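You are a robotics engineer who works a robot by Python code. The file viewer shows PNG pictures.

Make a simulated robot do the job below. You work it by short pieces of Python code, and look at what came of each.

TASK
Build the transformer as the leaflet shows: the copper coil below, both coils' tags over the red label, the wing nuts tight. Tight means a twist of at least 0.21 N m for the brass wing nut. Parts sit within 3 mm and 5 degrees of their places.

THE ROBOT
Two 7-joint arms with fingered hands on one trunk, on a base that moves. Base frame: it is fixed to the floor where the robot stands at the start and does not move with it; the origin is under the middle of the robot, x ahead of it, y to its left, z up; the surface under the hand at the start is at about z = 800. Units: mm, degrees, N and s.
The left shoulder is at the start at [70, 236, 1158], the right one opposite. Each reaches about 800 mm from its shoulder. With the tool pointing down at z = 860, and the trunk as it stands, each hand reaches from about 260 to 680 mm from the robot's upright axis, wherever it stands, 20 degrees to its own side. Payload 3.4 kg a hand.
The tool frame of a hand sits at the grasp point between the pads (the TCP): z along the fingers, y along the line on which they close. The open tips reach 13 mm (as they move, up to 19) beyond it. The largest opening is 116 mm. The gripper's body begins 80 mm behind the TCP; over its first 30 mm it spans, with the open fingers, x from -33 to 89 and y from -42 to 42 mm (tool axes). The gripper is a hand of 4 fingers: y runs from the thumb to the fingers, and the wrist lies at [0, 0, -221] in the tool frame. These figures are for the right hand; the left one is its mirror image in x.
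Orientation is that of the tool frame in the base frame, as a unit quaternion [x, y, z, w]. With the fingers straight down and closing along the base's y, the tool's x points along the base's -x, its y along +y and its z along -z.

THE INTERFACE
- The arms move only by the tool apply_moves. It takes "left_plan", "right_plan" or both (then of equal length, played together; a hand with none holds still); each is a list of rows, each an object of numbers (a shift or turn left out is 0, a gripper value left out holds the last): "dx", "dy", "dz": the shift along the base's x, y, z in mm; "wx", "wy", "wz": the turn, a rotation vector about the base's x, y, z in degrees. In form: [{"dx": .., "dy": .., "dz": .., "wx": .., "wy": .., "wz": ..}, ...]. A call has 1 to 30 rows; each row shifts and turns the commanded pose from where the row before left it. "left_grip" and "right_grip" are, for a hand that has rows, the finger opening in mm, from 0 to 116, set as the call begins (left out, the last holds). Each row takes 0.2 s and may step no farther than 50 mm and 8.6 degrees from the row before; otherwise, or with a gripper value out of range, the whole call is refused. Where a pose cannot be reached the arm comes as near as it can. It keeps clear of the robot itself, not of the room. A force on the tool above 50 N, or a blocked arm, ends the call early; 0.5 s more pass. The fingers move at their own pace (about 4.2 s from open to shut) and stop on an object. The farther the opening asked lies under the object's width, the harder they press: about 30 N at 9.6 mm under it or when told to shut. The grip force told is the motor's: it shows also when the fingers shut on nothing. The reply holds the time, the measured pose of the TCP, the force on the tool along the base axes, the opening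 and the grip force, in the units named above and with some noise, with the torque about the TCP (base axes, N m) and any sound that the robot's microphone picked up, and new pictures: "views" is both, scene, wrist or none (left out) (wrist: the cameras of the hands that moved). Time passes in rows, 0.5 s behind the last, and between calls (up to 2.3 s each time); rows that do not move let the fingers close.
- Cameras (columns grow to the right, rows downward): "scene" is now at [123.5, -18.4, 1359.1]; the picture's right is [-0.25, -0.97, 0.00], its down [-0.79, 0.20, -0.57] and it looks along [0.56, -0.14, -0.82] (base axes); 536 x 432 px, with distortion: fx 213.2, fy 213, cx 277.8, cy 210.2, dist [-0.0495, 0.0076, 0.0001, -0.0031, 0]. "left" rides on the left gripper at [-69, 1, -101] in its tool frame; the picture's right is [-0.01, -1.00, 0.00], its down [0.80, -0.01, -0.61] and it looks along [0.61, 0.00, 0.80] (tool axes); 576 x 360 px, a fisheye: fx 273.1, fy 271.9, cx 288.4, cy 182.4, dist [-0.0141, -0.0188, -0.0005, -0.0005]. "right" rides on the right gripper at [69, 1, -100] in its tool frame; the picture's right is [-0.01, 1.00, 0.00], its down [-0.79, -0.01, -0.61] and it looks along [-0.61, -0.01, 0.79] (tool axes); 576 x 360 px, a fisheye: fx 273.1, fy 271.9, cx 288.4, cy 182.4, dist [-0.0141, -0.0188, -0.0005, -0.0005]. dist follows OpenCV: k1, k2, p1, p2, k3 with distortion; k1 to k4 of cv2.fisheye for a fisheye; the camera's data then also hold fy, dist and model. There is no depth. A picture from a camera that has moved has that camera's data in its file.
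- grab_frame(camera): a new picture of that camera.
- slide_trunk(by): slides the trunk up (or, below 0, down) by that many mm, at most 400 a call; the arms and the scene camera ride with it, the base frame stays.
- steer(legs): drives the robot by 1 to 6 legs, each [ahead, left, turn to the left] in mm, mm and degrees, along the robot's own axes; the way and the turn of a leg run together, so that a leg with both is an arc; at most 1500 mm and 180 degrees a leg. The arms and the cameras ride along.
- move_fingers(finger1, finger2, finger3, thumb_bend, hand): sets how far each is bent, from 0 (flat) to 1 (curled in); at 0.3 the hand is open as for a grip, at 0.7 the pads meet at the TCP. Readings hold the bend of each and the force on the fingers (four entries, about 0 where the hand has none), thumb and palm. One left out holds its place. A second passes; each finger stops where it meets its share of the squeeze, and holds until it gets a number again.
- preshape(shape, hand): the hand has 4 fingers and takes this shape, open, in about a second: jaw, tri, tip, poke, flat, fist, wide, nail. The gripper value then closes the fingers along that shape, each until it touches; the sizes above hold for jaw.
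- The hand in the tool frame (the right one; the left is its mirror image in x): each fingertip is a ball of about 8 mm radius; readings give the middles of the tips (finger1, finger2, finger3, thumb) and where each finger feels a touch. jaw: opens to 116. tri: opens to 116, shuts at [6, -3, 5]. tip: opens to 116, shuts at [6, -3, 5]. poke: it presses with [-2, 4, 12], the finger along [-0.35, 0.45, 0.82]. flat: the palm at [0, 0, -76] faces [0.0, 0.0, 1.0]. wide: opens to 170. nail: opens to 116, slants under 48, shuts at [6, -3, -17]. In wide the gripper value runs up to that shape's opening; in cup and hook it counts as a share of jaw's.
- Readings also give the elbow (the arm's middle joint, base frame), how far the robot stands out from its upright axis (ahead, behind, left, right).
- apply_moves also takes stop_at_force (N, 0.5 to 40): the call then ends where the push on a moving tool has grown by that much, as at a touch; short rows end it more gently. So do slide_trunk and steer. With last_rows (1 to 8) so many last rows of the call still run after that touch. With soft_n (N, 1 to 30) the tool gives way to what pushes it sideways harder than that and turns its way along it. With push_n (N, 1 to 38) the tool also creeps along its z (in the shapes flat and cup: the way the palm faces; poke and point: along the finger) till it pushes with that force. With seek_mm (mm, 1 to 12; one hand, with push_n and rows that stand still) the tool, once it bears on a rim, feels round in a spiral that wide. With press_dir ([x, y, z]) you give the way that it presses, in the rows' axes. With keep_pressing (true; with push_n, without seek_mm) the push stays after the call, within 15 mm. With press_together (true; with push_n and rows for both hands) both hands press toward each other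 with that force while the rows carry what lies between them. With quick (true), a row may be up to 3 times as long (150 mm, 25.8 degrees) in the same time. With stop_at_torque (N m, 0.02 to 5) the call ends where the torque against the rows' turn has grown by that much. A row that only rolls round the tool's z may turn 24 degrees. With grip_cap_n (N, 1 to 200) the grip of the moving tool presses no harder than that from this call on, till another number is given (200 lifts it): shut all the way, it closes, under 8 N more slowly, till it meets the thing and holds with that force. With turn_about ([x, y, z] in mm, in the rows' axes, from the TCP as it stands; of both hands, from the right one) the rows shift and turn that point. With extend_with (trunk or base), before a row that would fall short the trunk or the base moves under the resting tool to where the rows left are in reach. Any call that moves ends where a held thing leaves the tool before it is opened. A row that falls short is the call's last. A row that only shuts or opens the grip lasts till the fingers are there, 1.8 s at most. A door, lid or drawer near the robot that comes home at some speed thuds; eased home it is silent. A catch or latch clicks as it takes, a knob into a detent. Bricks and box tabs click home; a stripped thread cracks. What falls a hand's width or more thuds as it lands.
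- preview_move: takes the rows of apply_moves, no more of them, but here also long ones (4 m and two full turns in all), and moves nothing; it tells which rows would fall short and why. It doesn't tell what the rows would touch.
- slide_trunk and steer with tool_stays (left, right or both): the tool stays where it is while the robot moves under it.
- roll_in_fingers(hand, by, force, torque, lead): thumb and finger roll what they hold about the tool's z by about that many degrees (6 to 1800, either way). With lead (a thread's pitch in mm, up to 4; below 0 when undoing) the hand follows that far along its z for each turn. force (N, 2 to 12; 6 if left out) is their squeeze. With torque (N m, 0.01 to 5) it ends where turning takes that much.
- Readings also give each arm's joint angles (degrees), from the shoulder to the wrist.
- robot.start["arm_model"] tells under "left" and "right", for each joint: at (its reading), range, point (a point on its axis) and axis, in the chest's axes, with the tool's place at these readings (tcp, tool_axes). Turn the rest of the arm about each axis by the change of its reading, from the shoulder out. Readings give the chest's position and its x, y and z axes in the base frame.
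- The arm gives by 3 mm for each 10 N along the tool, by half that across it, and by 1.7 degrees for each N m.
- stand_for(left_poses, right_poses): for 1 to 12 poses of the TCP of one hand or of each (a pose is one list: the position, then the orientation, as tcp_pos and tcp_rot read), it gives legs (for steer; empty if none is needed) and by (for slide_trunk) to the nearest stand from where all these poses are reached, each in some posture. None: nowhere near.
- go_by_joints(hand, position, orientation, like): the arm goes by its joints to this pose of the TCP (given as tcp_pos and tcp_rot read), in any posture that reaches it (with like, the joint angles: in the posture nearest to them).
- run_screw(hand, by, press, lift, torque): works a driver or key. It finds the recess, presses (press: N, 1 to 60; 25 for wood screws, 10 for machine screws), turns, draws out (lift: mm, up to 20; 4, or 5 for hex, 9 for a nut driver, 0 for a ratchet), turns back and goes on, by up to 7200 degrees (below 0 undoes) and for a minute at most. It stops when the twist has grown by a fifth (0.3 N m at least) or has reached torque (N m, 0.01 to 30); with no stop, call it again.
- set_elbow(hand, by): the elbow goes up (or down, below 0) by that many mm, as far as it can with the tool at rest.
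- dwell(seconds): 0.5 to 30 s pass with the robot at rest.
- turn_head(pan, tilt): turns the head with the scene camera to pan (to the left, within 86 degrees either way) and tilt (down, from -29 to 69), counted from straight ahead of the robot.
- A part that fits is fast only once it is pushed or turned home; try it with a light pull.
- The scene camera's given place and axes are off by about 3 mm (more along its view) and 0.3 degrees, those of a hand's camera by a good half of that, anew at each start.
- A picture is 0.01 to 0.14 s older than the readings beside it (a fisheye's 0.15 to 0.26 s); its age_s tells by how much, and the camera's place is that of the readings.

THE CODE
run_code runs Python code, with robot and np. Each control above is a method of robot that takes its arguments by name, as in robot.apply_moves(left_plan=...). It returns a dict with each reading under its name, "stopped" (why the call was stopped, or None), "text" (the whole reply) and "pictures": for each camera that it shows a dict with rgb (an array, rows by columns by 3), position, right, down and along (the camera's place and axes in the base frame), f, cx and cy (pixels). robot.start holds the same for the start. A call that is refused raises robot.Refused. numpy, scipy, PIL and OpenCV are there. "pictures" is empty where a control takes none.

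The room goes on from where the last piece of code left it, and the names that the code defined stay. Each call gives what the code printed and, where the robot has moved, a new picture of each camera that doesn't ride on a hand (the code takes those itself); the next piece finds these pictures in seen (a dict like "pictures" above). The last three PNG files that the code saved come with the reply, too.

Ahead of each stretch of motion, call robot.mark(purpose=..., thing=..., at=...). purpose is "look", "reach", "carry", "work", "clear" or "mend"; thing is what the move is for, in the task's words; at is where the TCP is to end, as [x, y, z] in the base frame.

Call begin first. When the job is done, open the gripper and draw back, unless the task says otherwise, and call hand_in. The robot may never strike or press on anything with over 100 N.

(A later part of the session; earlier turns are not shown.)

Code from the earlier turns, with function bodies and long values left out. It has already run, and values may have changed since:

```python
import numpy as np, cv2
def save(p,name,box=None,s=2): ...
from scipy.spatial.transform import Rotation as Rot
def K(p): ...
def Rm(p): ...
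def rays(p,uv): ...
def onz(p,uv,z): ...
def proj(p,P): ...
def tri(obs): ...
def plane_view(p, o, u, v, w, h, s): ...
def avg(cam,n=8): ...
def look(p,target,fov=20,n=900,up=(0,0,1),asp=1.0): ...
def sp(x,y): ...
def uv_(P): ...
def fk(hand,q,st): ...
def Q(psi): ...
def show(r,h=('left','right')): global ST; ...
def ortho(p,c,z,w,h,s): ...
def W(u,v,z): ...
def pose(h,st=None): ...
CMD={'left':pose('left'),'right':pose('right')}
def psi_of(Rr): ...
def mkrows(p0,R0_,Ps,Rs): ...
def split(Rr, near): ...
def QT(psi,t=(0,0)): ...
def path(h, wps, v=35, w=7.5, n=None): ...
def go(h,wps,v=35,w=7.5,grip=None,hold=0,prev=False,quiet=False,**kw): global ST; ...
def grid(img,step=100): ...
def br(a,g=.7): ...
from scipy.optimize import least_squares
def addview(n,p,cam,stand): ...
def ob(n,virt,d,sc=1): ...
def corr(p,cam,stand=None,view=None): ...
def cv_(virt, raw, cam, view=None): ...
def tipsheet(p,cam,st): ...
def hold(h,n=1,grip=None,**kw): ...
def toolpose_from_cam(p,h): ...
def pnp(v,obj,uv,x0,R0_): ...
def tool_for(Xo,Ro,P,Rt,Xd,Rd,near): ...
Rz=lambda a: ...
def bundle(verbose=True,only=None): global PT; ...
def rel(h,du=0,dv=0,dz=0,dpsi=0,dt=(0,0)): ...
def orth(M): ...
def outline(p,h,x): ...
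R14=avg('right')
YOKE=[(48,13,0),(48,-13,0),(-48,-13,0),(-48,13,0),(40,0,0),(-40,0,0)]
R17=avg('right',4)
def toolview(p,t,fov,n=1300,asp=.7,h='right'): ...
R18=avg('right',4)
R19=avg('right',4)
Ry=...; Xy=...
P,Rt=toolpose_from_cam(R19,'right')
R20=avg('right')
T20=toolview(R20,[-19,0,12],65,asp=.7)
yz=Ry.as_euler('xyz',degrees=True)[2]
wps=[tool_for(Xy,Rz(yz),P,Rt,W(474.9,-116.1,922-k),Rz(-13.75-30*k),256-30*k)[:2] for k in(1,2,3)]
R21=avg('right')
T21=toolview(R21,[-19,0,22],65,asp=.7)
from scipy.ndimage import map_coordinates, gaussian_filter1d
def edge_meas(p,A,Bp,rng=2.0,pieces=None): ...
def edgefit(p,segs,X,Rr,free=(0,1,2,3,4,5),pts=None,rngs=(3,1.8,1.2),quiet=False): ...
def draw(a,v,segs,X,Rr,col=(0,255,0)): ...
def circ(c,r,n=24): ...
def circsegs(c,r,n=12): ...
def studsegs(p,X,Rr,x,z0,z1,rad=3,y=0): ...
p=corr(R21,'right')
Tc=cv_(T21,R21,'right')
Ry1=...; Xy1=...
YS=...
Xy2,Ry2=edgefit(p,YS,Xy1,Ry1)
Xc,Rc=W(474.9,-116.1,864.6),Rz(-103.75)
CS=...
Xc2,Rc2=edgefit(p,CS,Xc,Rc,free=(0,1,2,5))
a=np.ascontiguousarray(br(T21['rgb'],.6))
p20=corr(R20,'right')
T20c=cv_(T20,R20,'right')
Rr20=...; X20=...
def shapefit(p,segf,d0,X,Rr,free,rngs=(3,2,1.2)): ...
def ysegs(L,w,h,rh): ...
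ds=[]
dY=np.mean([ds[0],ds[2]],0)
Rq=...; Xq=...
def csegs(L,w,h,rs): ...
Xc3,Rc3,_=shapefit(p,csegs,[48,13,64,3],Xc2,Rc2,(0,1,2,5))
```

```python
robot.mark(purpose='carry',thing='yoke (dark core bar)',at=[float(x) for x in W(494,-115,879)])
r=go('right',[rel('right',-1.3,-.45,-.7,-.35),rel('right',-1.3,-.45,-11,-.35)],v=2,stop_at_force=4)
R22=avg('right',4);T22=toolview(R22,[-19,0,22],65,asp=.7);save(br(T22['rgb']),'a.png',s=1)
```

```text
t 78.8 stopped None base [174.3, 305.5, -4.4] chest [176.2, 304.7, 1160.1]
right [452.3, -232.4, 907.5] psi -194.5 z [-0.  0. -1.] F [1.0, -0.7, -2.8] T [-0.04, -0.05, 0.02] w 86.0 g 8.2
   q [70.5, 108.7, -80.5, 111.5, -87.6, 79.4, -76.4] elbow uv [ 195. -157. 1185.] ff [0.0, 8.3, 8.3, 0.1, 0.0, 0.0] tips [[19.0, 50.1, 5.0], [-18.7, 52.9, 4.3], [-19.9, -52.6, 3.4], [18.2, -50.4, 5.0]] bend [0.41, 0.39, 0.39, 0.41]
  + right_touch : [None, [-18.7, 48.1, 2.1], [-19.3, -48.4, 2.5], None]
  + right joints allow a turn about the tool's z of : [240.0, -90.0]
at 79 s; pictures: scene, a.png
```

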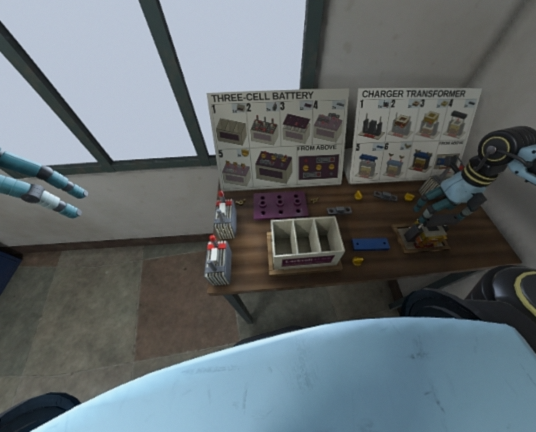

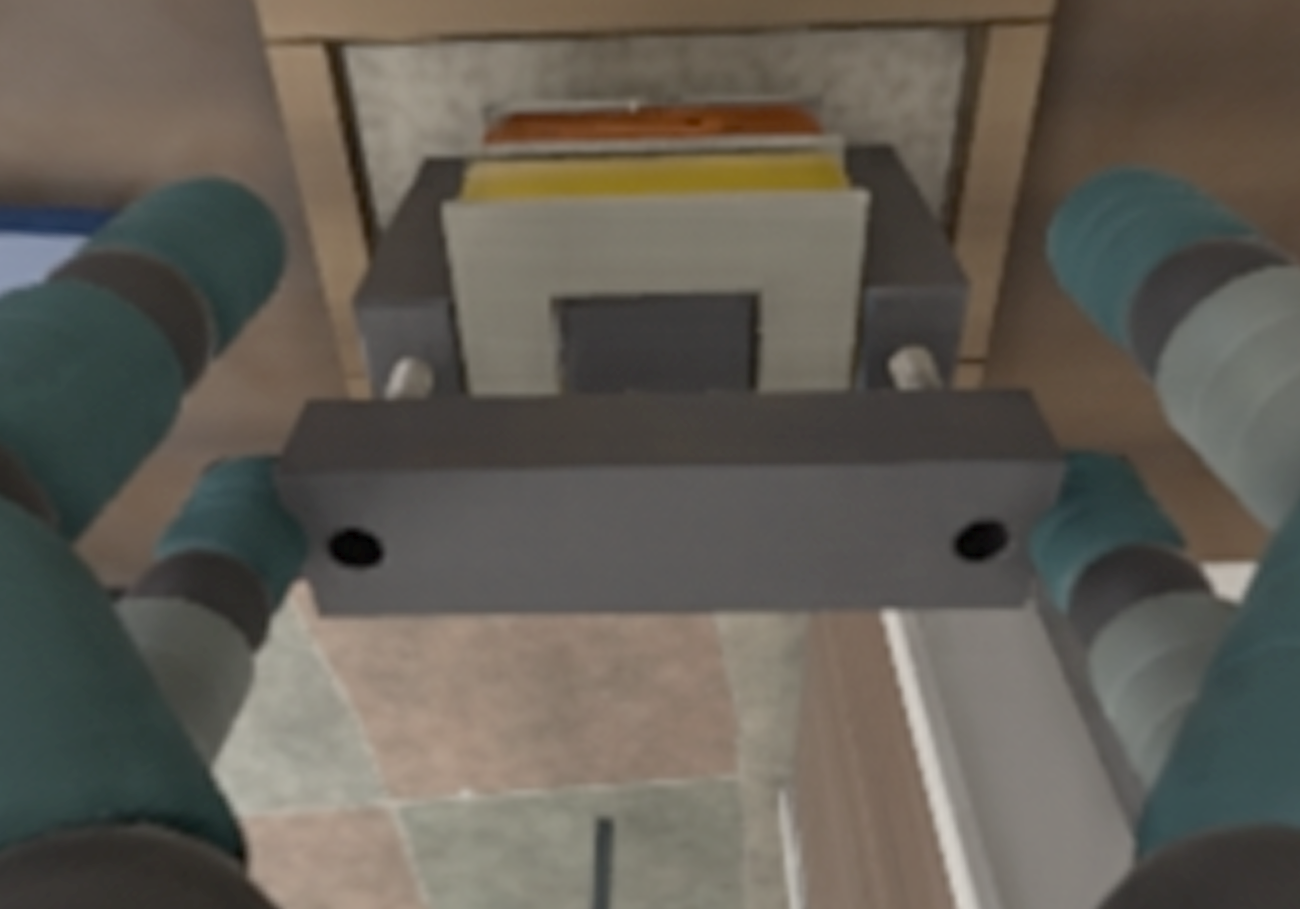

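```python
r=go('right',[rel('right',0,0,-32)],v=3.5,stop_at_force=6)
R23=avg('right',6);T23=toolview(R23,[-19,0,5],65,asp=.7);save(br(T23['rgb']),'a.png',s=1)
```

```text
t 81.6 stopped stopped in row 11 (right hand): the force on the tool changed by as much as was asked; the commanded pose now lies on the row's line, as far along as the tool got base [174.3, 305.5, -4.4] chest [176.3, 305.0, 1160.0]
right [451.2, -232.0, 881.5] psi -194.6 z [-0.01  0.   -1.  ] F [0.6, 0.9, -1.8] T [0.04, -0.03, 0.02] w 86.0 g 8.7
   q [68.1, 107.4, -83.1, 110.8, -88.8, 74.8, -76.0] elbow uv [ 202. -156. 1182.] ff [0.0, 8.6, 9.2, 0.0, 0.0, 0.0] tips [[19.0, 50.1, 5.0], [-18.7, 52.9, 4.3], [-19.9, -52.6, 3.4], [18.2, -50.4, 5.0]] bend [0.41, 0.39, 0.39, 0.41]
  + right_touch : [None, [-19.2, 48.1, 2.0], [-18.0, -48.9, 2.6], None]
  + right joints allow a turn about the tool's z of : [240.0, -90.0]
  + stopped in row 11 (right hand) : the force on the tool changed by as much as was asked; the commanded pose now lies on the row's line, as far along as the tool got
at 82 s; pictures: scene, a.png
```

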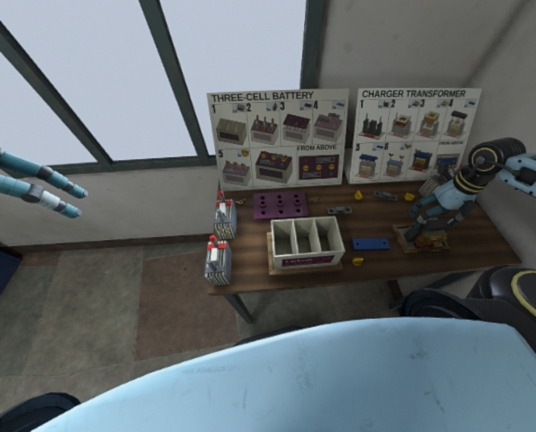

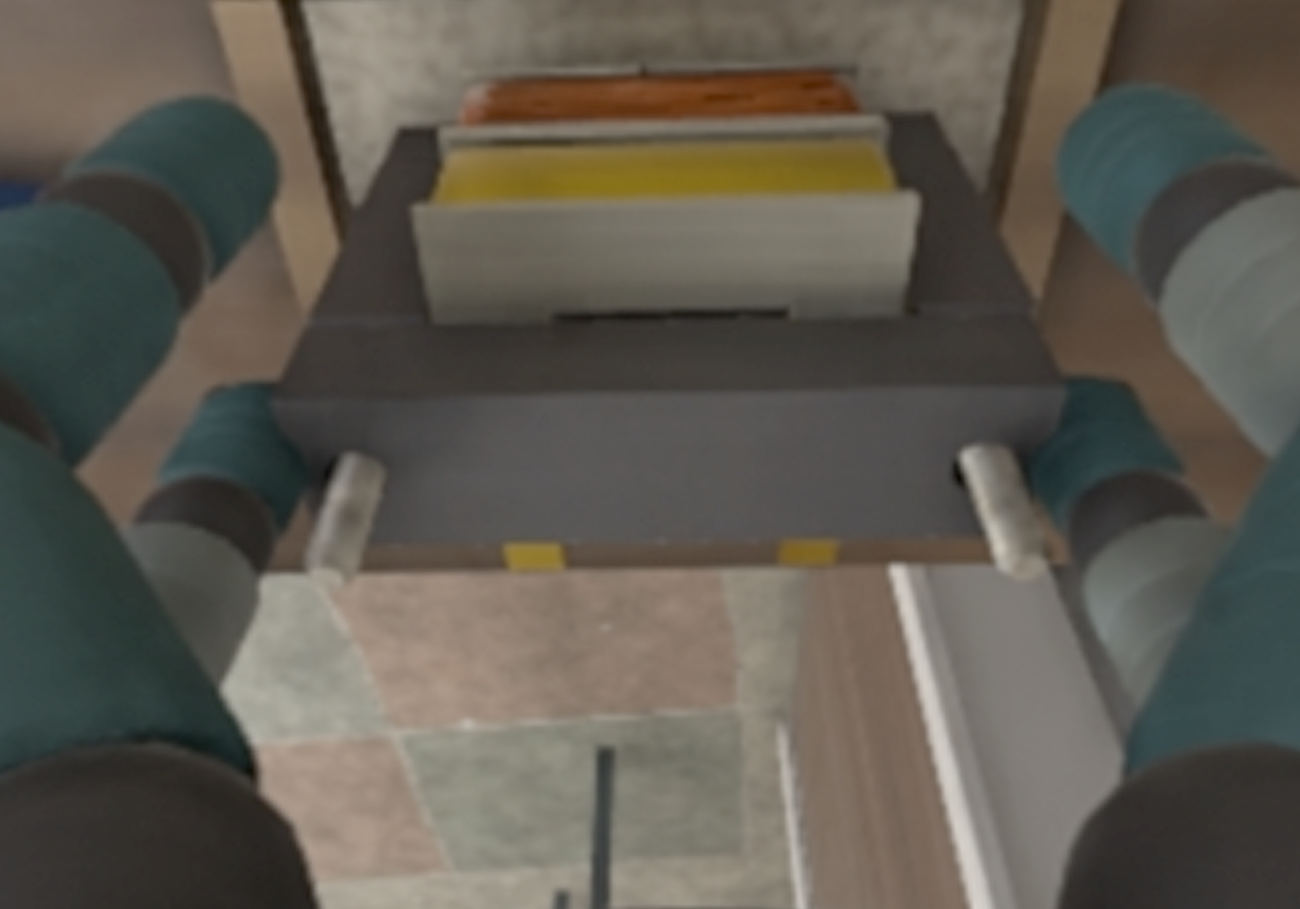

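```python
robot.mark(purpose='clear',thing='yoke (dark core bar)',at=[float(x) for x in W(494,-115,925)])
r=robot.apply_moves(right_plan=[dict(dx=0)],right_grip=106);print(r['right_gripper_width'],r['right_finger forces'],r['right_fingertips'])
r=go('right',[rel('right',0,0,38)],v=14,quiet=True)
R24=avg('right',6);T24=toolview(R24,[-19,0,30],65,asp=.7);save(br(T24['rgb']),'b.png',s=1)
robot.mark(purpose='reach',thing='blue clamp',at=[float(x) for x in W(461.7,49.2,814)])
r=go('right',[(W(490,-85,932),150),(W(468,30,905),85),(W(461.7,49.2,850),72.8)],v=22,w=8,grip=54,hold=1)
R25=avg('right',6);T25=toolview(R25,[0,0,38],65,1100,asp=1.1);save(br(T25['rgb']),'a.png',s=1)
```

```text
105.7 [0.0, 0.0, 0.1, 0.0, 0.1, 0.1] [[19.2, 60.7, 4.9], [-19.1, 62.3, 3.6], [-18.9, -62.0, 3.9], [18.7, -61.2, 5.1]]
t 88.0 stopped None base [174.3, 305.5, -4.4] chest [176.2, 304.1, 1159.8]
right [462.4, -62.9, 848.7] psi 72.8 z [-0. -0. -1.] F [0.1, -0.6, -0.2] T [-0.02, -0.03, 0.0] w 53.6 g 0.0
   q [61.4, 95.8, -82.1, 134.2, -102.9, 73.6, 53.6] elbow uv [ 253. -153. 1163.] ff [0.0, 0.1, 0.1, 0.0, 0.0, 0.0] tips [[19.1, 35.4, 4.4], [-19.1, 34.9, 3.9], [-19.2, -35.6, 4.6], [19.2, -34.4, 5.2]] bend [0.51, 0.52, 0.51, 0.51]
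  + right joints allow a turn about the tool's z of : [110.0, -220.0]
at 88 s; pictures: scene, b.png, a.png
```

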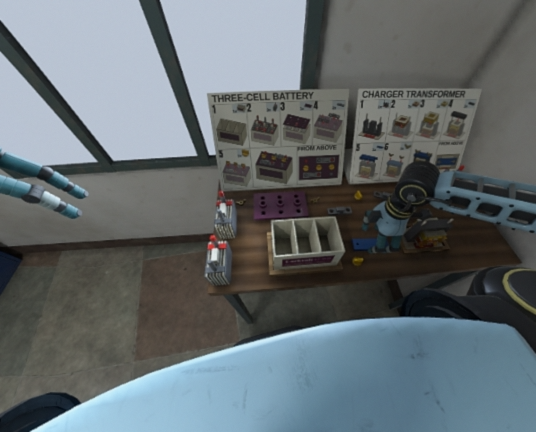

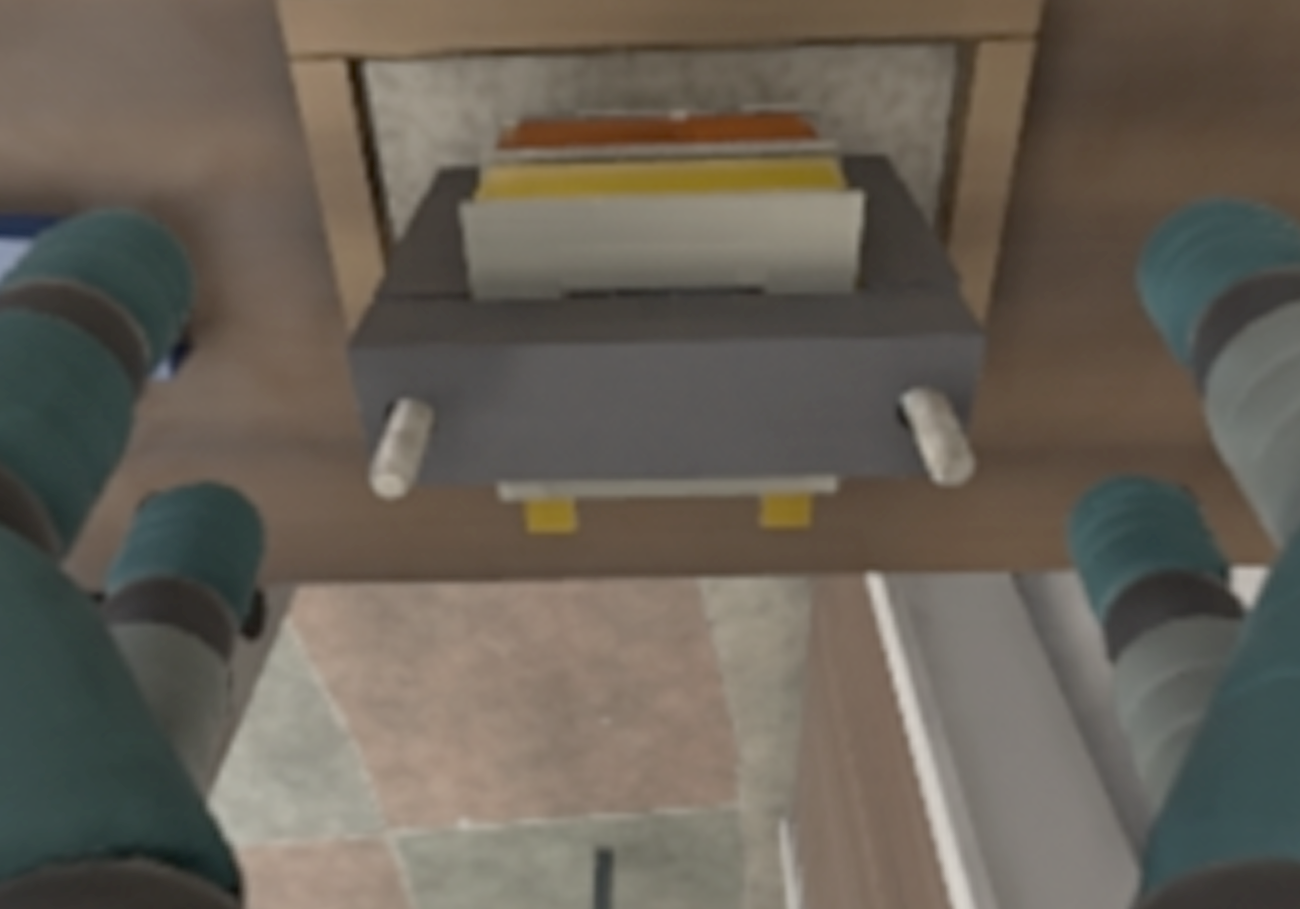

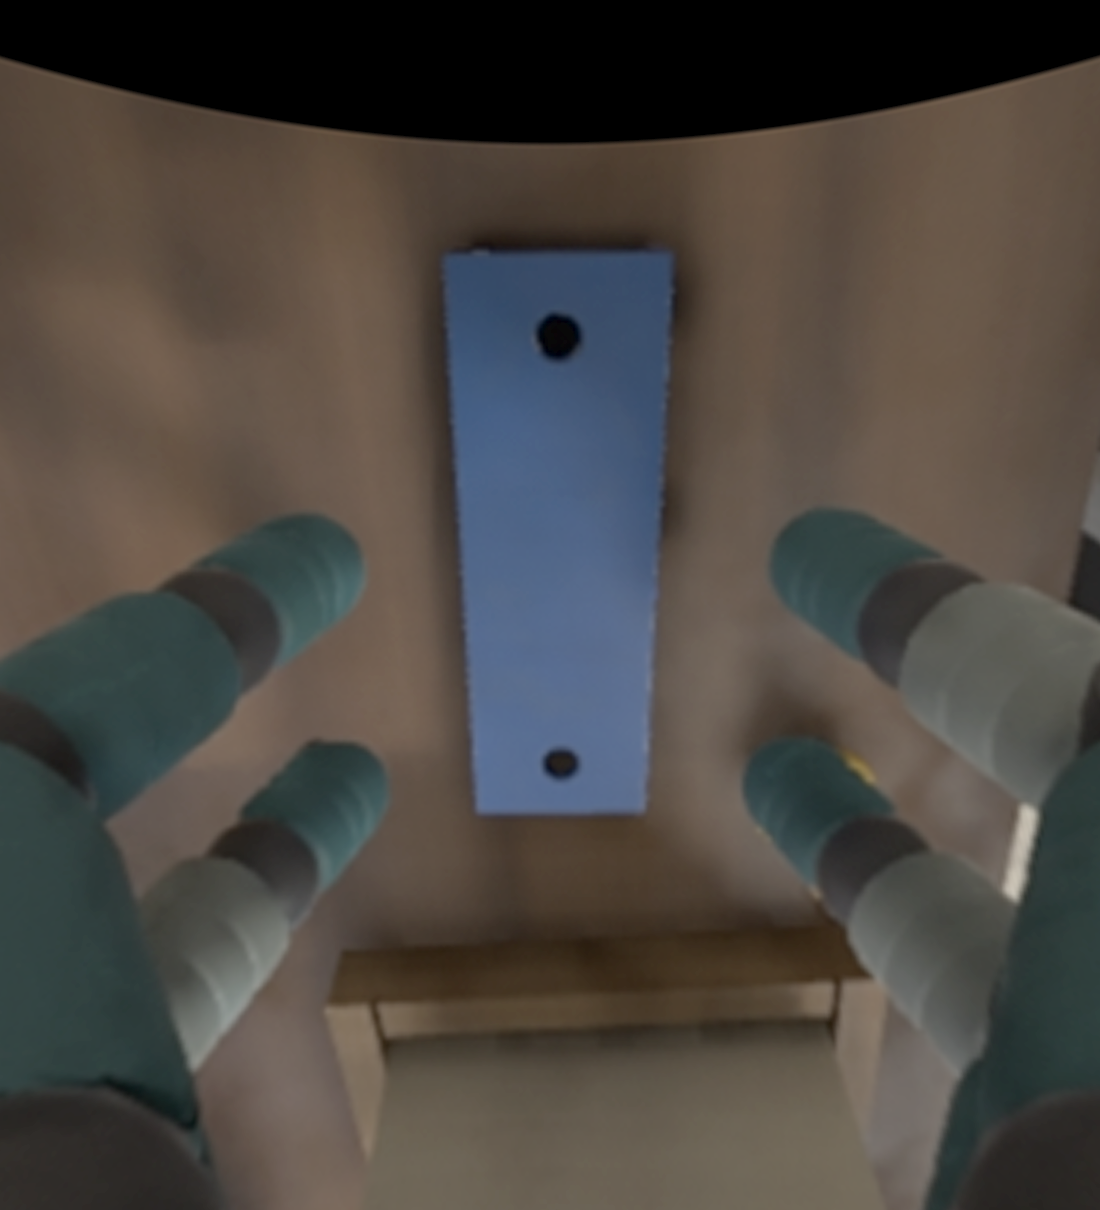

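```python
def bsegs(L,w,rh): return [((s*L,-14,0),(s*L,14,0)) for s in(1,-1)]+[((a*32,s*w,0),(a*50,s*w,0)) for s in(1,-1) for a in(1,-1)]+circsegs((40,0,0),rh)+circsegs((-40,0,0),rh)
Tc=cv_(T25,R25,'right')
Xb,Rb=pnp(Tc,[(40,0,0),(-40,0,0),(53.5,16.7,0),(53.5,-16.7,0),(-53.5,16.7,0),(-53.5,-16.7,0)],[(561,763),(558,336),(476,813),(645,812),(442,254),(674,251)],W(461.7,49.2,812.6),Rz(72.8))
Xb,Rb,dB=shapefit(corr(R25,'right'),bsegs,[53.5,16.7,3.5],Xb,Rz(Rb.as_euler('xyz',degrees=True)[2]),(0,1,2,5))
P,Rt=toolpose_from_cam(R25,'right');d=Rt.inv().apply(Xb-P);print(d)
sh=Xb-P+[0,0,1.8];print(sh)
assert np.linalg.norm(sh[:2])<4 and -40<sh[2]<-31
r=go('right',[(CMD['right'][0]+sh,72.8)],v=12,quiet=True);print(r['right_tcp_pos'],r['right_force'],r['right_finger forces'])
r=hold('right',1,grip=0,grip_cap_n=12)
R26=avg('right',6);T26=toolview(R26,[0,0,0],70,1100,asp=1.1);save(br(T26['rgb']),'a.png',s=1)
```

```text
pnp rms 22.28
edges 14 rms 0.16 uv [465.24  51.34 786.7 ] rpy [ 0.    0.   71.13] dims [53.47 16.7   4.12]
[-1.02 -0.78 63.84]
[  1.05   0.39 -62.05]
Traceback (most recent call last):
  File "code52", line 8, in <module>
    assert np.linalg.norm(sh[:2])<4 and -40<sh[2]<-31
           ^^^^^^^^^^^^^^^^^^^^^^^^^^^^^^^^^^^^^^^^^^
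AssertionError
at 88 s; pictures: none, as the robot has not moved
```

```python
Xb,Rb=pnp(Tc,[(40,0,0),(-40,0,0),(53.5,-16.7,0),(53.5,16.7,0),(-53.5,-16.7,0),(-53.5,16.7,0)],[(561,763),(558,336),(476,813),(645,812),(442,254),(674,251)],W(461.7,49.2,812.6),Rz(72.8))
Xb,Rb,dB=shapefit(corr(R25,'right'),bsegs,[53.5,16.7,3.5],Xb,Rz(Rb.as_euler('xyz',degrees=True)[2]),(0,1,2,5))
P,Rt=toolpose_from_cam(R25,'right');d=Rt.inv().apply(Xb-P);print(d)
sh=Xb-P+[0,0,1.8];print(sh)
assert np.linalg.norm(sh[:2])<4 and -38<sh[2]<-32
r=go('right',[(CMD['right'][0]+sh,72.8)],v=12,quiet=True);print(r['right_tcp_pos'],r['right_force'],r['right_finger forces'])
r=hold('right',1,grip=0,grip_cap_n=12)
R26=avg('right',6);T26=toolview(R26,[0,0,0],70,1100,asp=1.1);save(br(T26['rgb']),'a.png',s=1)
```

```text
pnp rms 3.07
edges 44 rms 0.17 uv [463.95  46.73 815.61] rpy [ 0.    0.   72.72] dims [52.   16.87  3.44]
[ 3.81  0.19 34.96]
[ -1.31  -3.77 -33.14]
[459.5, -68.4, 815.3] [-0.4, 0.4, 0.5] [0.0, 0.0, 0.0, 0.1, 0.0, 0.0]
t 90.9 stopped None base [174.3, 305.5, -4.4] chest [176.4, 304.0, 1159.8]
right [459.4, -68.4, 814.8] psi 72.8 z [-0. -0. -1.] F [-0.2, 0.1, -0.8] T [-0.01, 0.0, 0.02] w 29.3 g 12.2
   q [57.7, 93.9, -85.0, 131.2, -107.4, 68.6, 54.0] elbow uv [ 262. -153. 1157.] ff [11.8, 11.0, 10.4, 0.1, 12.5, 0.0] tips [[19.0, 21.2, 4.9], [-19.7, 22.6, 3.2], [-18.8, -21.8, 3.9], [19.7, -22.3, 4.8]] bend [0.6, 0.6, 0.61, 0.6]
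  + left_mean force : [0.2, 0.08, 0.0]
  + right_mean force : [0.17, 0.09, -0.13]
  + right_touch : [[19.1, 16.1, 4.8], [-19.4, 16.8, 4.2], [-19.2, -17.9, 3.5], [17.7, -16.7, 4.1]]
  + right joints allow a turn about the tool's z of : [110.0, -220.0]
at 91 s; pictures: scene, a.png
```

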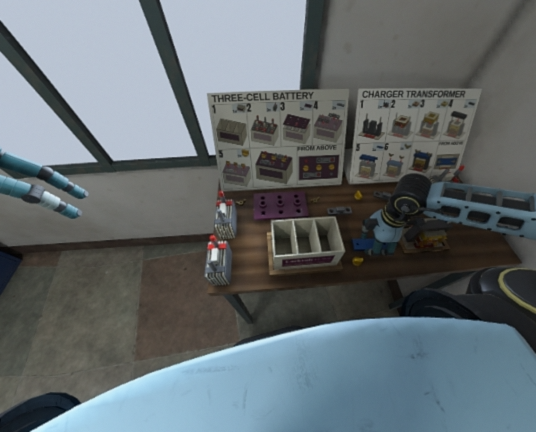

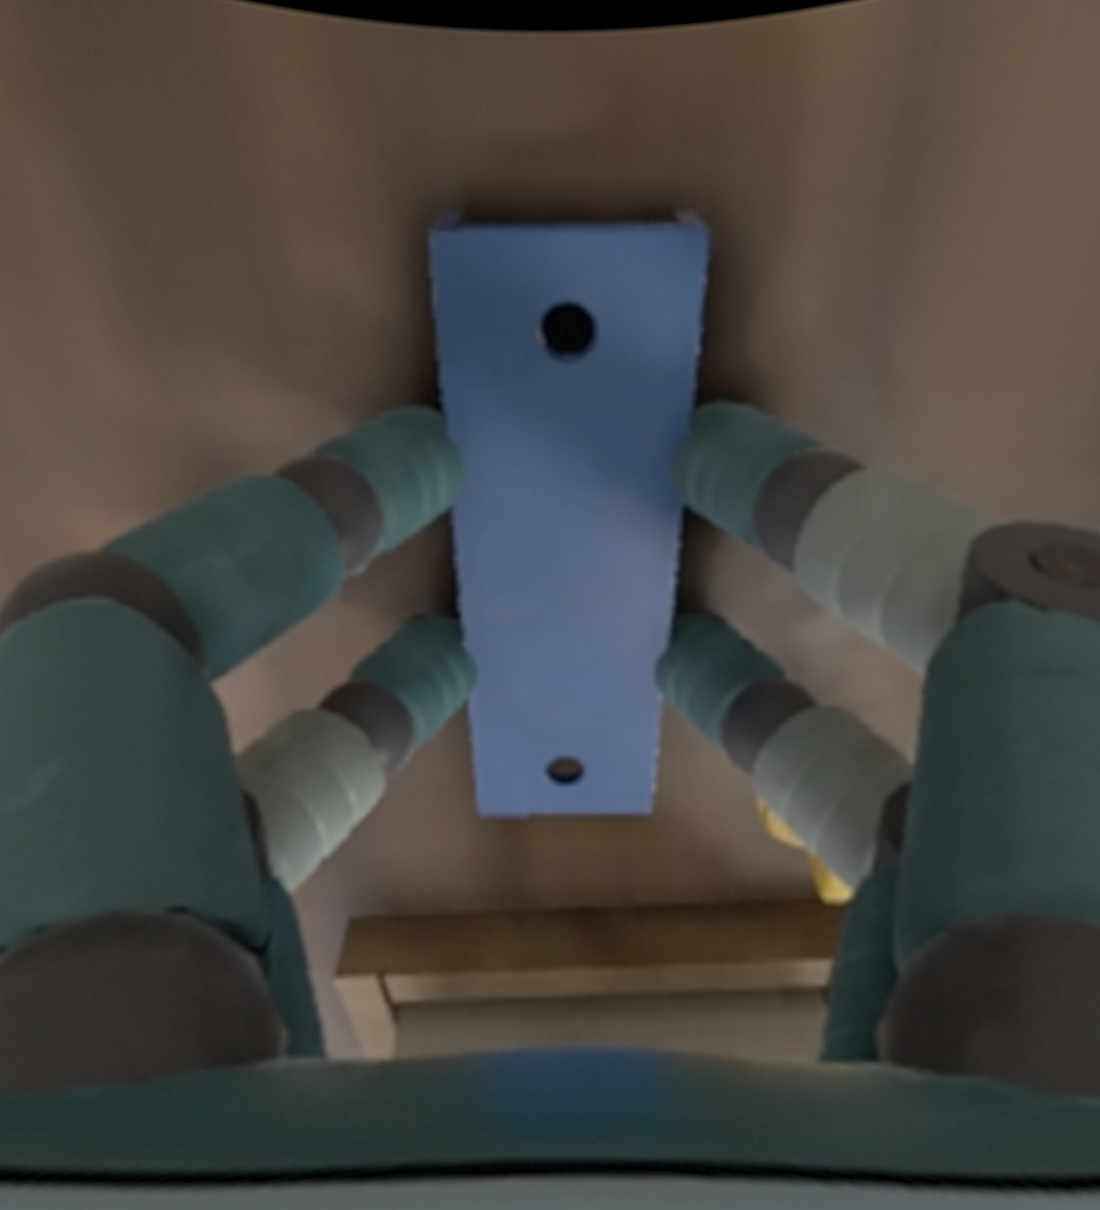

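```python
Tc=cv_(T26,R26,'right')
Xb,Rb=pnp(Tc,[(40,0,0),(-40,0,0),(52,-16.9,0),(52,16.9,0),(-52,-16.9,0),(-52,16.9,0)],[(565,769),(567,330),(479,815),(653,813),(429,229),(709,228)],W(461.7,49.2,812.6),Rz(72.8))
Xb,Rb,dB2=shapefit(corr(R26,'right'),bsegs,dB,Xb,Rz(Rb.as_euler('xyz',degrees=True)[2]),(0,1,2,5))
P,Rt=toolpose_from_cam(R26,'right');dbt=Rt.inv().apply(Xb-P);Rbt=Rt.inv()*Rb;print(dbt,uv_(P))
Pn,ps,t=tool_for(Xb,Rb,P,Rt,W(474.9,-116.1,908),Rz(76.35),76);print(uv_(Pn),ps,t)
robot.mark(purpose='carry',thing='blue clamp',at=[float(x) for x in W(475,-116,886)])
assert abs(ps-76)<3
r=go('right',[rel('right',0,0,25),(W(470,5,915),75),(Pn+W(0,25,14),ps),(Pn,ps)],v=24,hold=1)
R27=avg('right',6);T27=toolview(R27,[0,0,8],70,1100,asp=1.1);save(br(T27['rgb']),'a.png',s=1)
```

```text
pnp rms 0.64
edges 49 rms 0.29 uv [462.3   48.03 813.33] rpy [ 0.    0.   72.44] dims [52.13 16.96  3.54]
[-1.98  1.05  2.06] [[463.23  46.   815.4 ]]
[[ 475.97 -118.06  910.07]] 76.59717691705188 [-0.35 -0.03]
t 94.3 stopped None base [174.3, 305.5, -4.4] chest [175.5, 304.3, 1159.9]
right [433.9, -229.7, 909.9] psi 76.5 z [-0. -0. -1.] F [-0.4, 0.5, -1.1] T [0.02, -0.04, 0.03] w 29.2 g 11.9
   q [68.9, 112.8, -80.0, 115.4, -87.1, 77.9, 12.5] elbow uv [ 179. -156. 1195.] ff [11.7, 11.0, 10.2, 0.1, 12.4, 0.0] tips [[19.0, 21.2, 4.9], [-19.7, 22.6, 3.2], [-18.8, -21.8, 3.9], [19.7, -22.3, 4.8]] bend [0.6, 0.6, 0.61, 0.6]
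  + right_touch : [[18.8, 17.6, 5.0], [-19.0, 17.0, 3.7], [-18.8, -17.1, 4.9], [18.0, -15.4, 4.3]]
  + right joints allow a turn about the tool's z of : [160.0, -180.0]
at 94 s; pictures: scene, a.png
```

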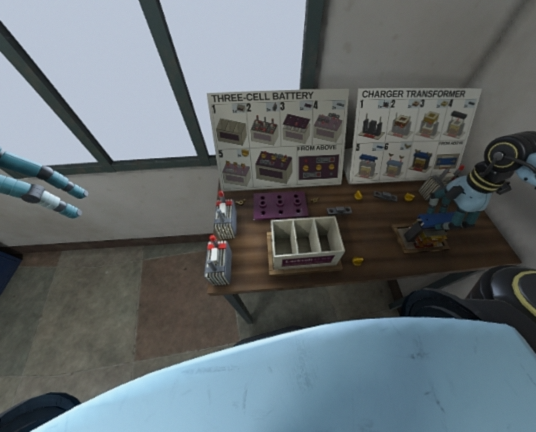

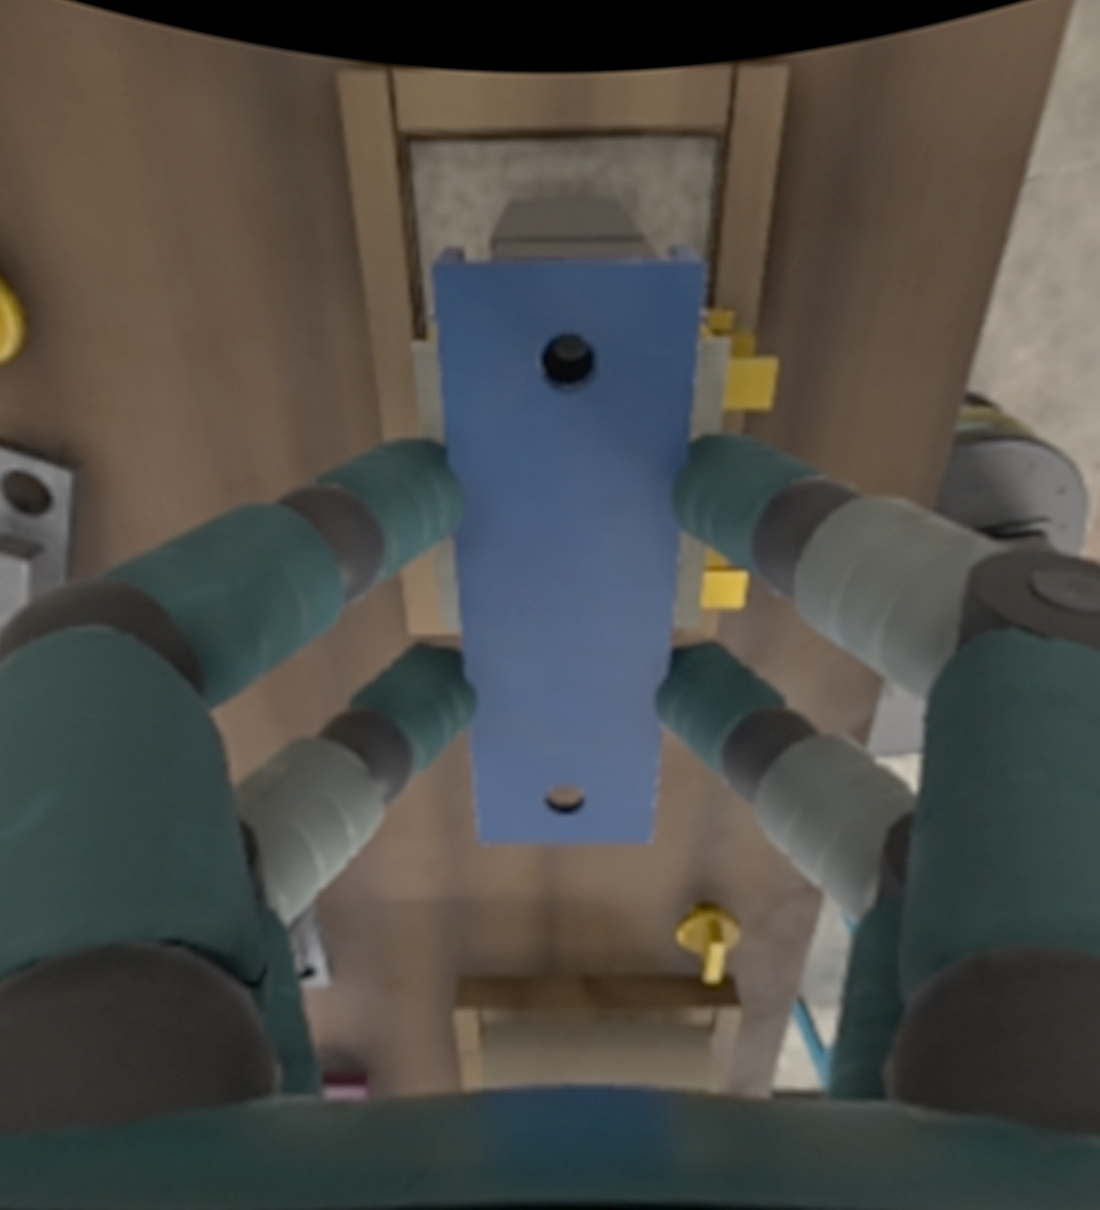

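```python
Tc=cv_(T27,R27,'right');P,Rt=toolpose_from_cam(R27,'right');p=corr(R27,'right')
Xb,Rb=edgefit(p,bsegs(*dB2),P+Rt.apply(dbt),Rt*Rbt,free=(0,1,2,5))
print('holes',uv_(Xb+Rb.apply([(40,0,0),(-40,0,0)])))
print('stud',uv_(onz(Tc,[(569,348)],899)),'core',uv_(onz(Tc,[(492,240),(646,239)],864.6)),uv_(onz(Tc,[(511,201),(623,200)],800.6)))
print('frame',uv_(onz(Tc,[(336,70),(790,65),(407,635),(717,630)],805.5)))
Z=look(R27,Xb+Rb.apply([-40,0,0]),10,700,up=-R27['down']);a=np.ascontiguousarray(br(Z['rgb'],.45));Zc=cv_(Z,R27,'right')
draw(a,Zc,[circ((-40,0,899-Xb[2]),2),circ((-40,0,0),3.5)],Xb,Rb);save(a,'a.png',s=1)
```

```text
edges 45 rms 0.39 uv [ 475.28 -115.38  907.64] rpy [ 0.02 -0.08 76.13]
holes [[ 475.25  -75.38  907.7 ]
 [ 475.3  -155.38  907.58]]
stud [[ 475.   -154.88  899.  ]] core [[ 487.63 -164.06  864.6 ]
 [ 461.47 -164.12  864.6 ]] [[ 487.38 -163.93  800.6 ]
 [ 460.65 -164.05  800.6 ]]
frame [[ 524.17 -189.82  805.5 ]
 [ 426.34 -190.28  805.5 ]
 [ 524.03  -41.26  805.5 ]
 [ 425.78  -43.09  805.5 ]]
at 94 s; pictures: a.png
```

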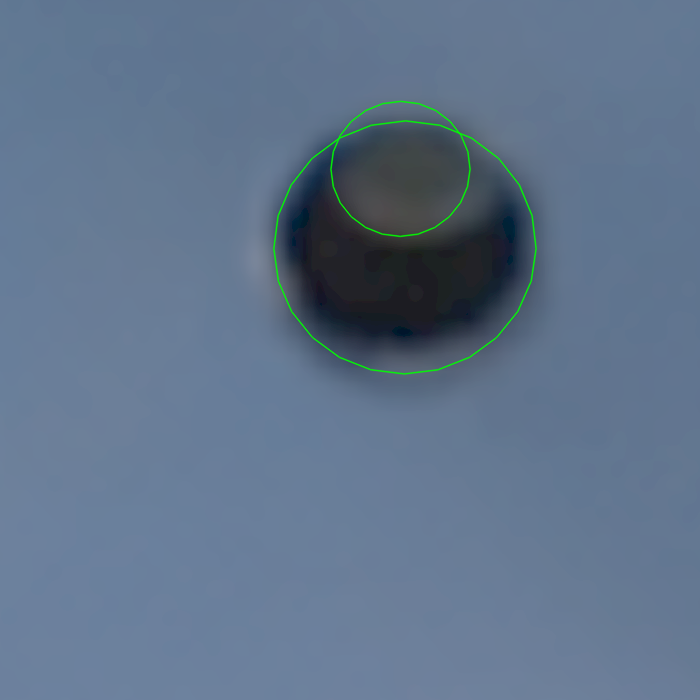

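```python
r=go('right',[rel('right',-.45,-.3,-2,.15),rel('right',-.45,-.3,-30,.15)],v=3,stop_at_force=6)
R28=avg('right',6);T28=toolview(R28,[0,0,8],70,1100,asp=1.1);save(br(T28['rgb']),'a.png',s=1)
```

```text
t 96.2 stopped stopped in row 7 (right hand): the force on the tool changed by as much as was asked; the commanded pose now lies on the row's line, as far along as the tool got base [174.3, 305.6, -4.4] chest [175.5, 303.7, 1159.8]
right [434.5, -230.6, 899.8] psi 76.6 z [-0.01 -0.   -1.  ] F [-3.3, 1.7, -0.2] T [0.07, 0.04, 0.02] w 29.3 g 12.0
   q [67.8, 112.0, -81.1, 114.6, -87.7, 76.1, 12.4] elbow uv [ 180. -156. 1194.] ff [12.5, 12.3, 10.3, 0.0, 11.7, 0.1] tips [[19.0, 21.2, 4.9], [-19.7, 22.6, 3.2], [-18.8, -21.8, 3.9], [19.7, -22.3, 4.8]] bend [0.6, 0.6, 0.61, 0.6]
  + right_touch : [[19.2, 17.9, 5.3], [-18.9, 16.7, 4.8], [-19.0, -16.5, 3.9], [19.2, -16.1, 4.2]]
  + right joints allow a turn about the tool's z of : [160.0, -180.0]
  + stopped in row 7 (right hand) : the force on the tool changed by as much as was asked; the commanded pose now lies on the row's line, as far along as the tool got
at 96 s; pictures: scene, a.png
```

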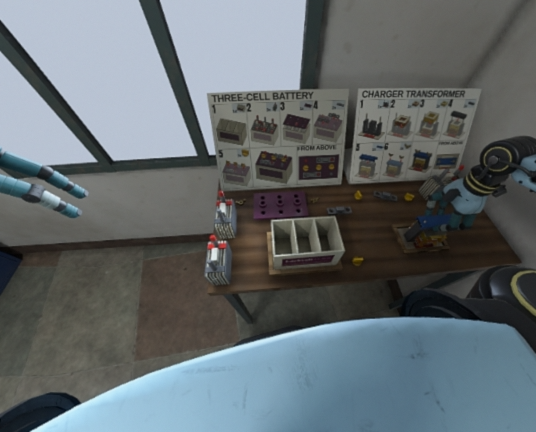

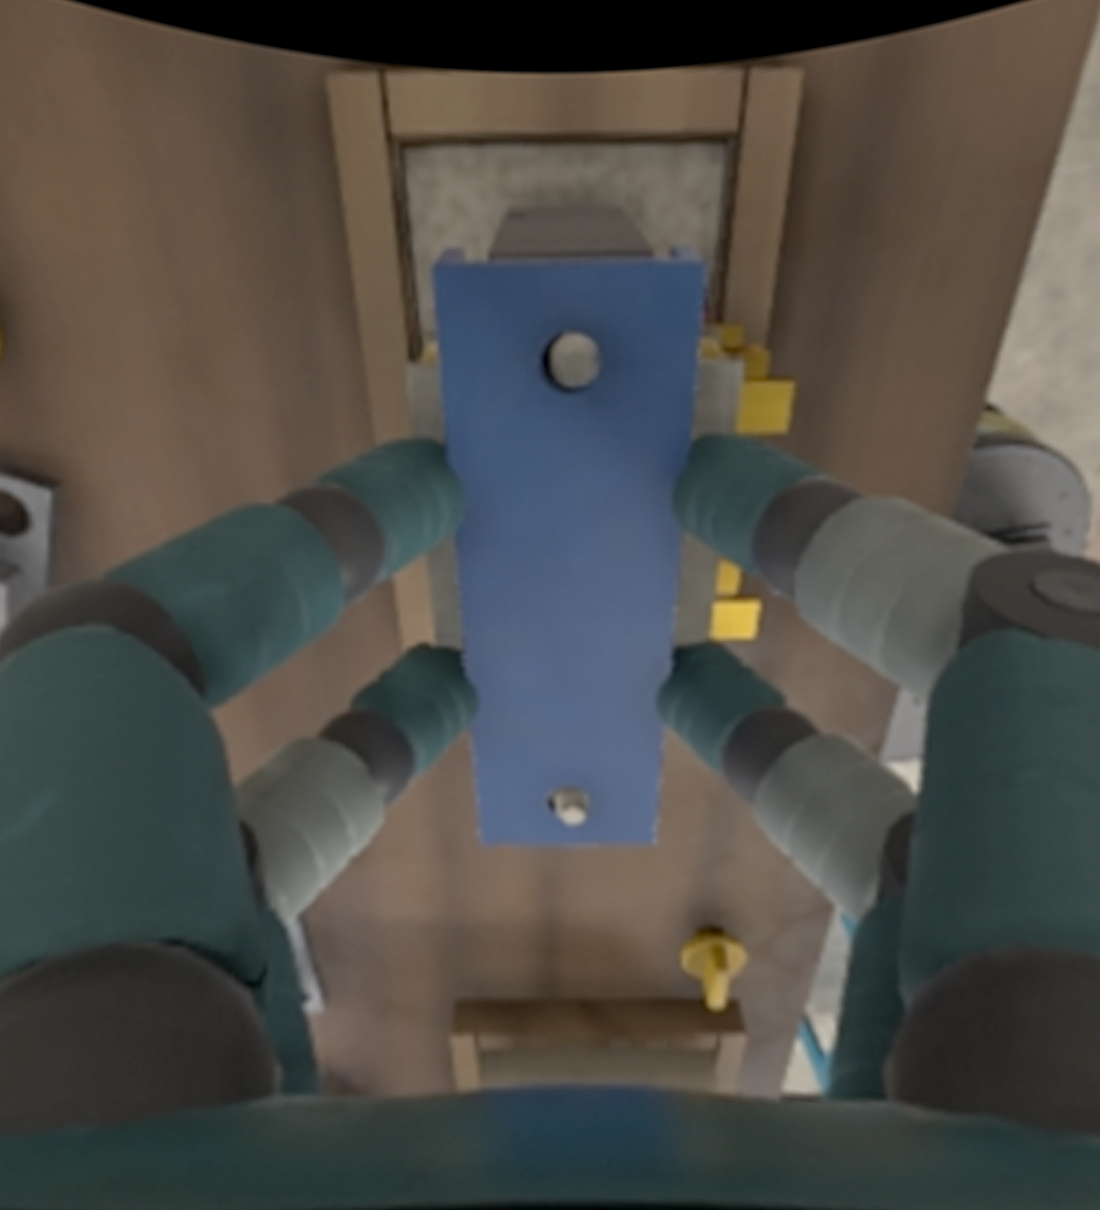

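```python
r=go('right',[rel('right',-1.1,0.1,-1.5),rel('right',-1.1,.1,-20)],v=3,stop_at_force=8)
R29=avg('right',6);T29=toolview(R29,[0,0,8],70,1100,asp=1.1);save(br(T29['rgb']),'a.png',s=1)
```

```text
t 97.5 stopped stopped in row 4 (right hand): the force on the tool changed by as much as was asked; the commanded pose now lies on the row's line, as far along as the tool got base [174.3, 305.5, -4.4] chest [176.0, 303.5, 1159.8]
right [434.1, -230.4, 899.5] psi 76.6 z [-0.01 -0.   -1.  ] F [-0.5, 0.7, 1.3] T [0.02, 0.05, -0.01] w 29.4 g 12.4
   q [67.5, 112.3, -81.0, 114.9, -87.6, 75.8, 12.4] elbow uv [ 182. -153. 1194.] ff [12.5, 11.8, 11.2, 0.0, 12.9, 0.1] tips [[19.1, 21.6, 4.7], [-19.7, 22.6, 3.2], [-18.8, -21.8, 3.9], [19.7, -22.3, 4.8]] bend [0.6, 0.6, 0.6, 0.6]
  + right_touch : [[18.8, 17.0, 3.8], [-19.0, 17.2, 3.5], [-18.9, -16.8, 3.2], [19.1, -17.5, 3.6]]
  + right joints allow a turn about the tool's z of : [160.0, -180.0]
  + stopped in row 4 (right hand) : the force on the tool changed by as much as was asked; the commanded pose now lies on the row's line, as far along as the tool got
at 98 s; pictures: scene, a.png
```

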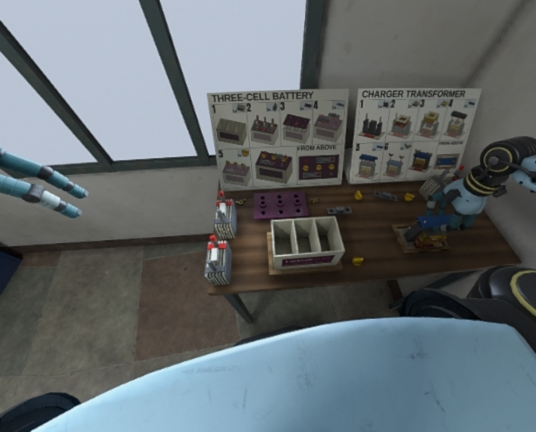

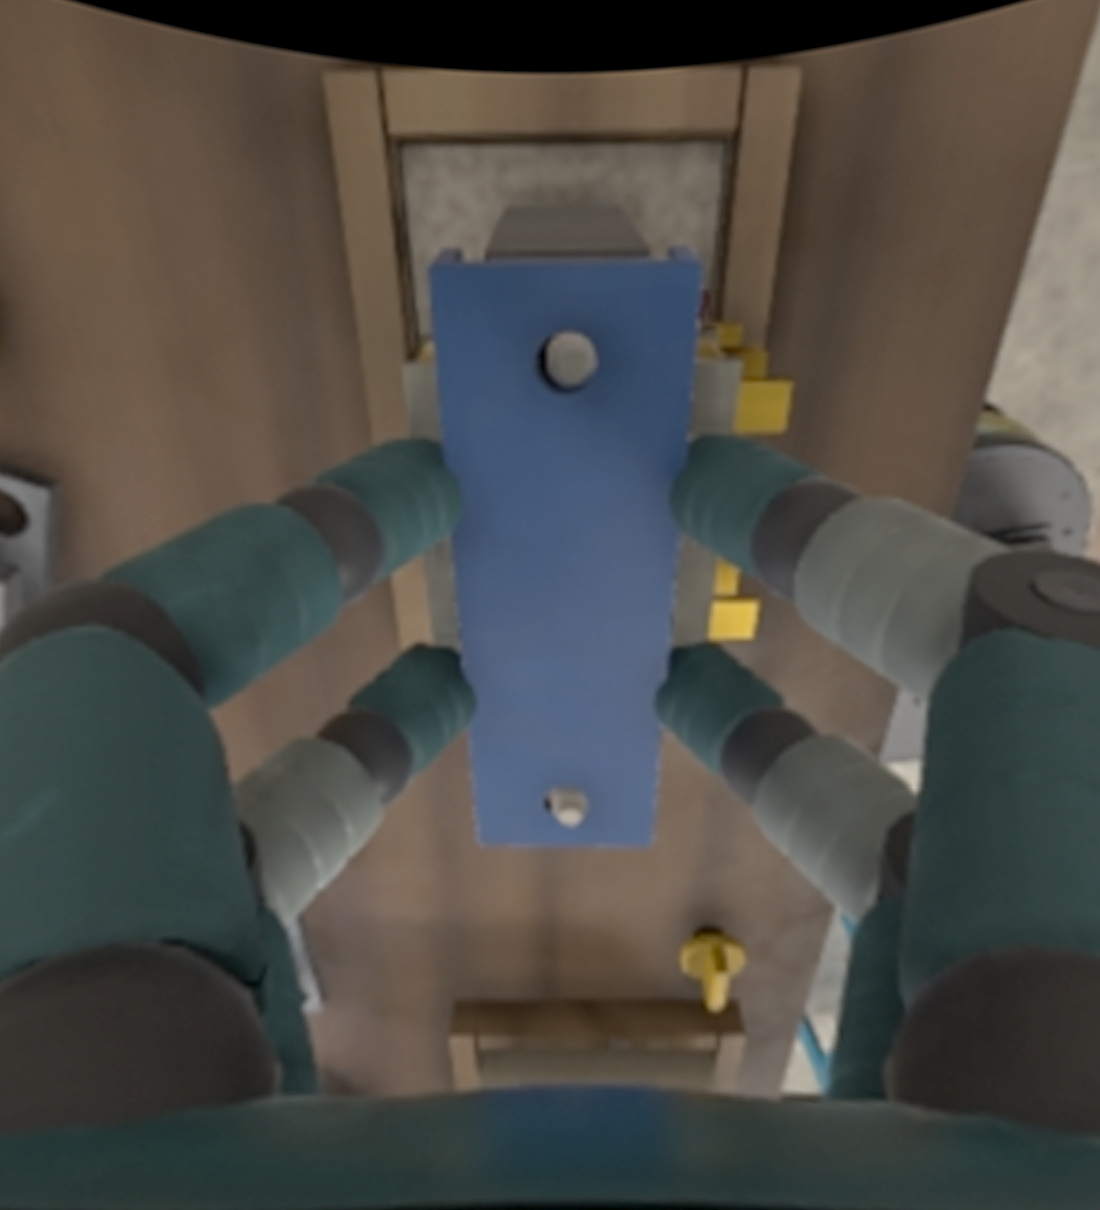

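```python
Tc=cv_(T29,R29,'right')
print('core',uv_(onz(Tc,[(486,254),(646,253)],864.6)),'lips',uv_(onz(Tc,[(461,250),(668,249)],883)))
r=go('right',[rel('right',-1.1,0,.6)],v=3,hold=2)
R29=avg('right',6);T29=toolview(R29,[0,0,8],70,1100,asp=1.1)
save(br(np.hstack([toolview(R29,[42,1,4],24,700,asp=1)['rgb'],toolview(R29,[-42,1,2],12,700,asp=1)['rgb']])),'a.png',s=1)
```

```text
core [[ 487.98 -164.44  864.6 ]
 [ 462.77 -164.51  864.6 ]] lips [[ 489.89 -167.74  883.  ]
 [ 461.83 -167.78  883.  ]]
t 98.2 stopped None base [174.3, 305.6, -4.4] chest [175.2, 305.0, 1160.0]
right [432.5, -230.2, 897.7] psi 76.5 z [ 0. -0. -1.] F [1.1, 0.6, -0.7] T [0.01, 0.02, 0.03] w 29.4 g 12.3
   q [67.5, 112.8, -81.1, 115.4, -87.7, 75.5, 12.4] elbow uv [ 180. -154. 1194.] ff [12.2, 11.3, 11.1, 0.0, 12.8, 0.0] tips [[19.1, 21.6, 4.7], [-19.7, 22.6, 3.2], [-18.8, -21.8, 3.9], [19.7, -22.3, 4.8]] bend [0.6, 0.6, 0.6, 0.6]
  + left_mean force : [-0.5, -0.18, -0.07]
  + right_mean force : [0.29, -0.48, -1.74]
  + right_touch : [[18.7, 16.6, 4.4], [-18.3, 17.1, 3.8], [-19.1, -16.8, 4.3], [19.5, -16.9, 3.7]]
  + right joints allow a turn about the tool's z of : [160.0, -180.0]
at 98 s; pictures: scene, a.png
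```

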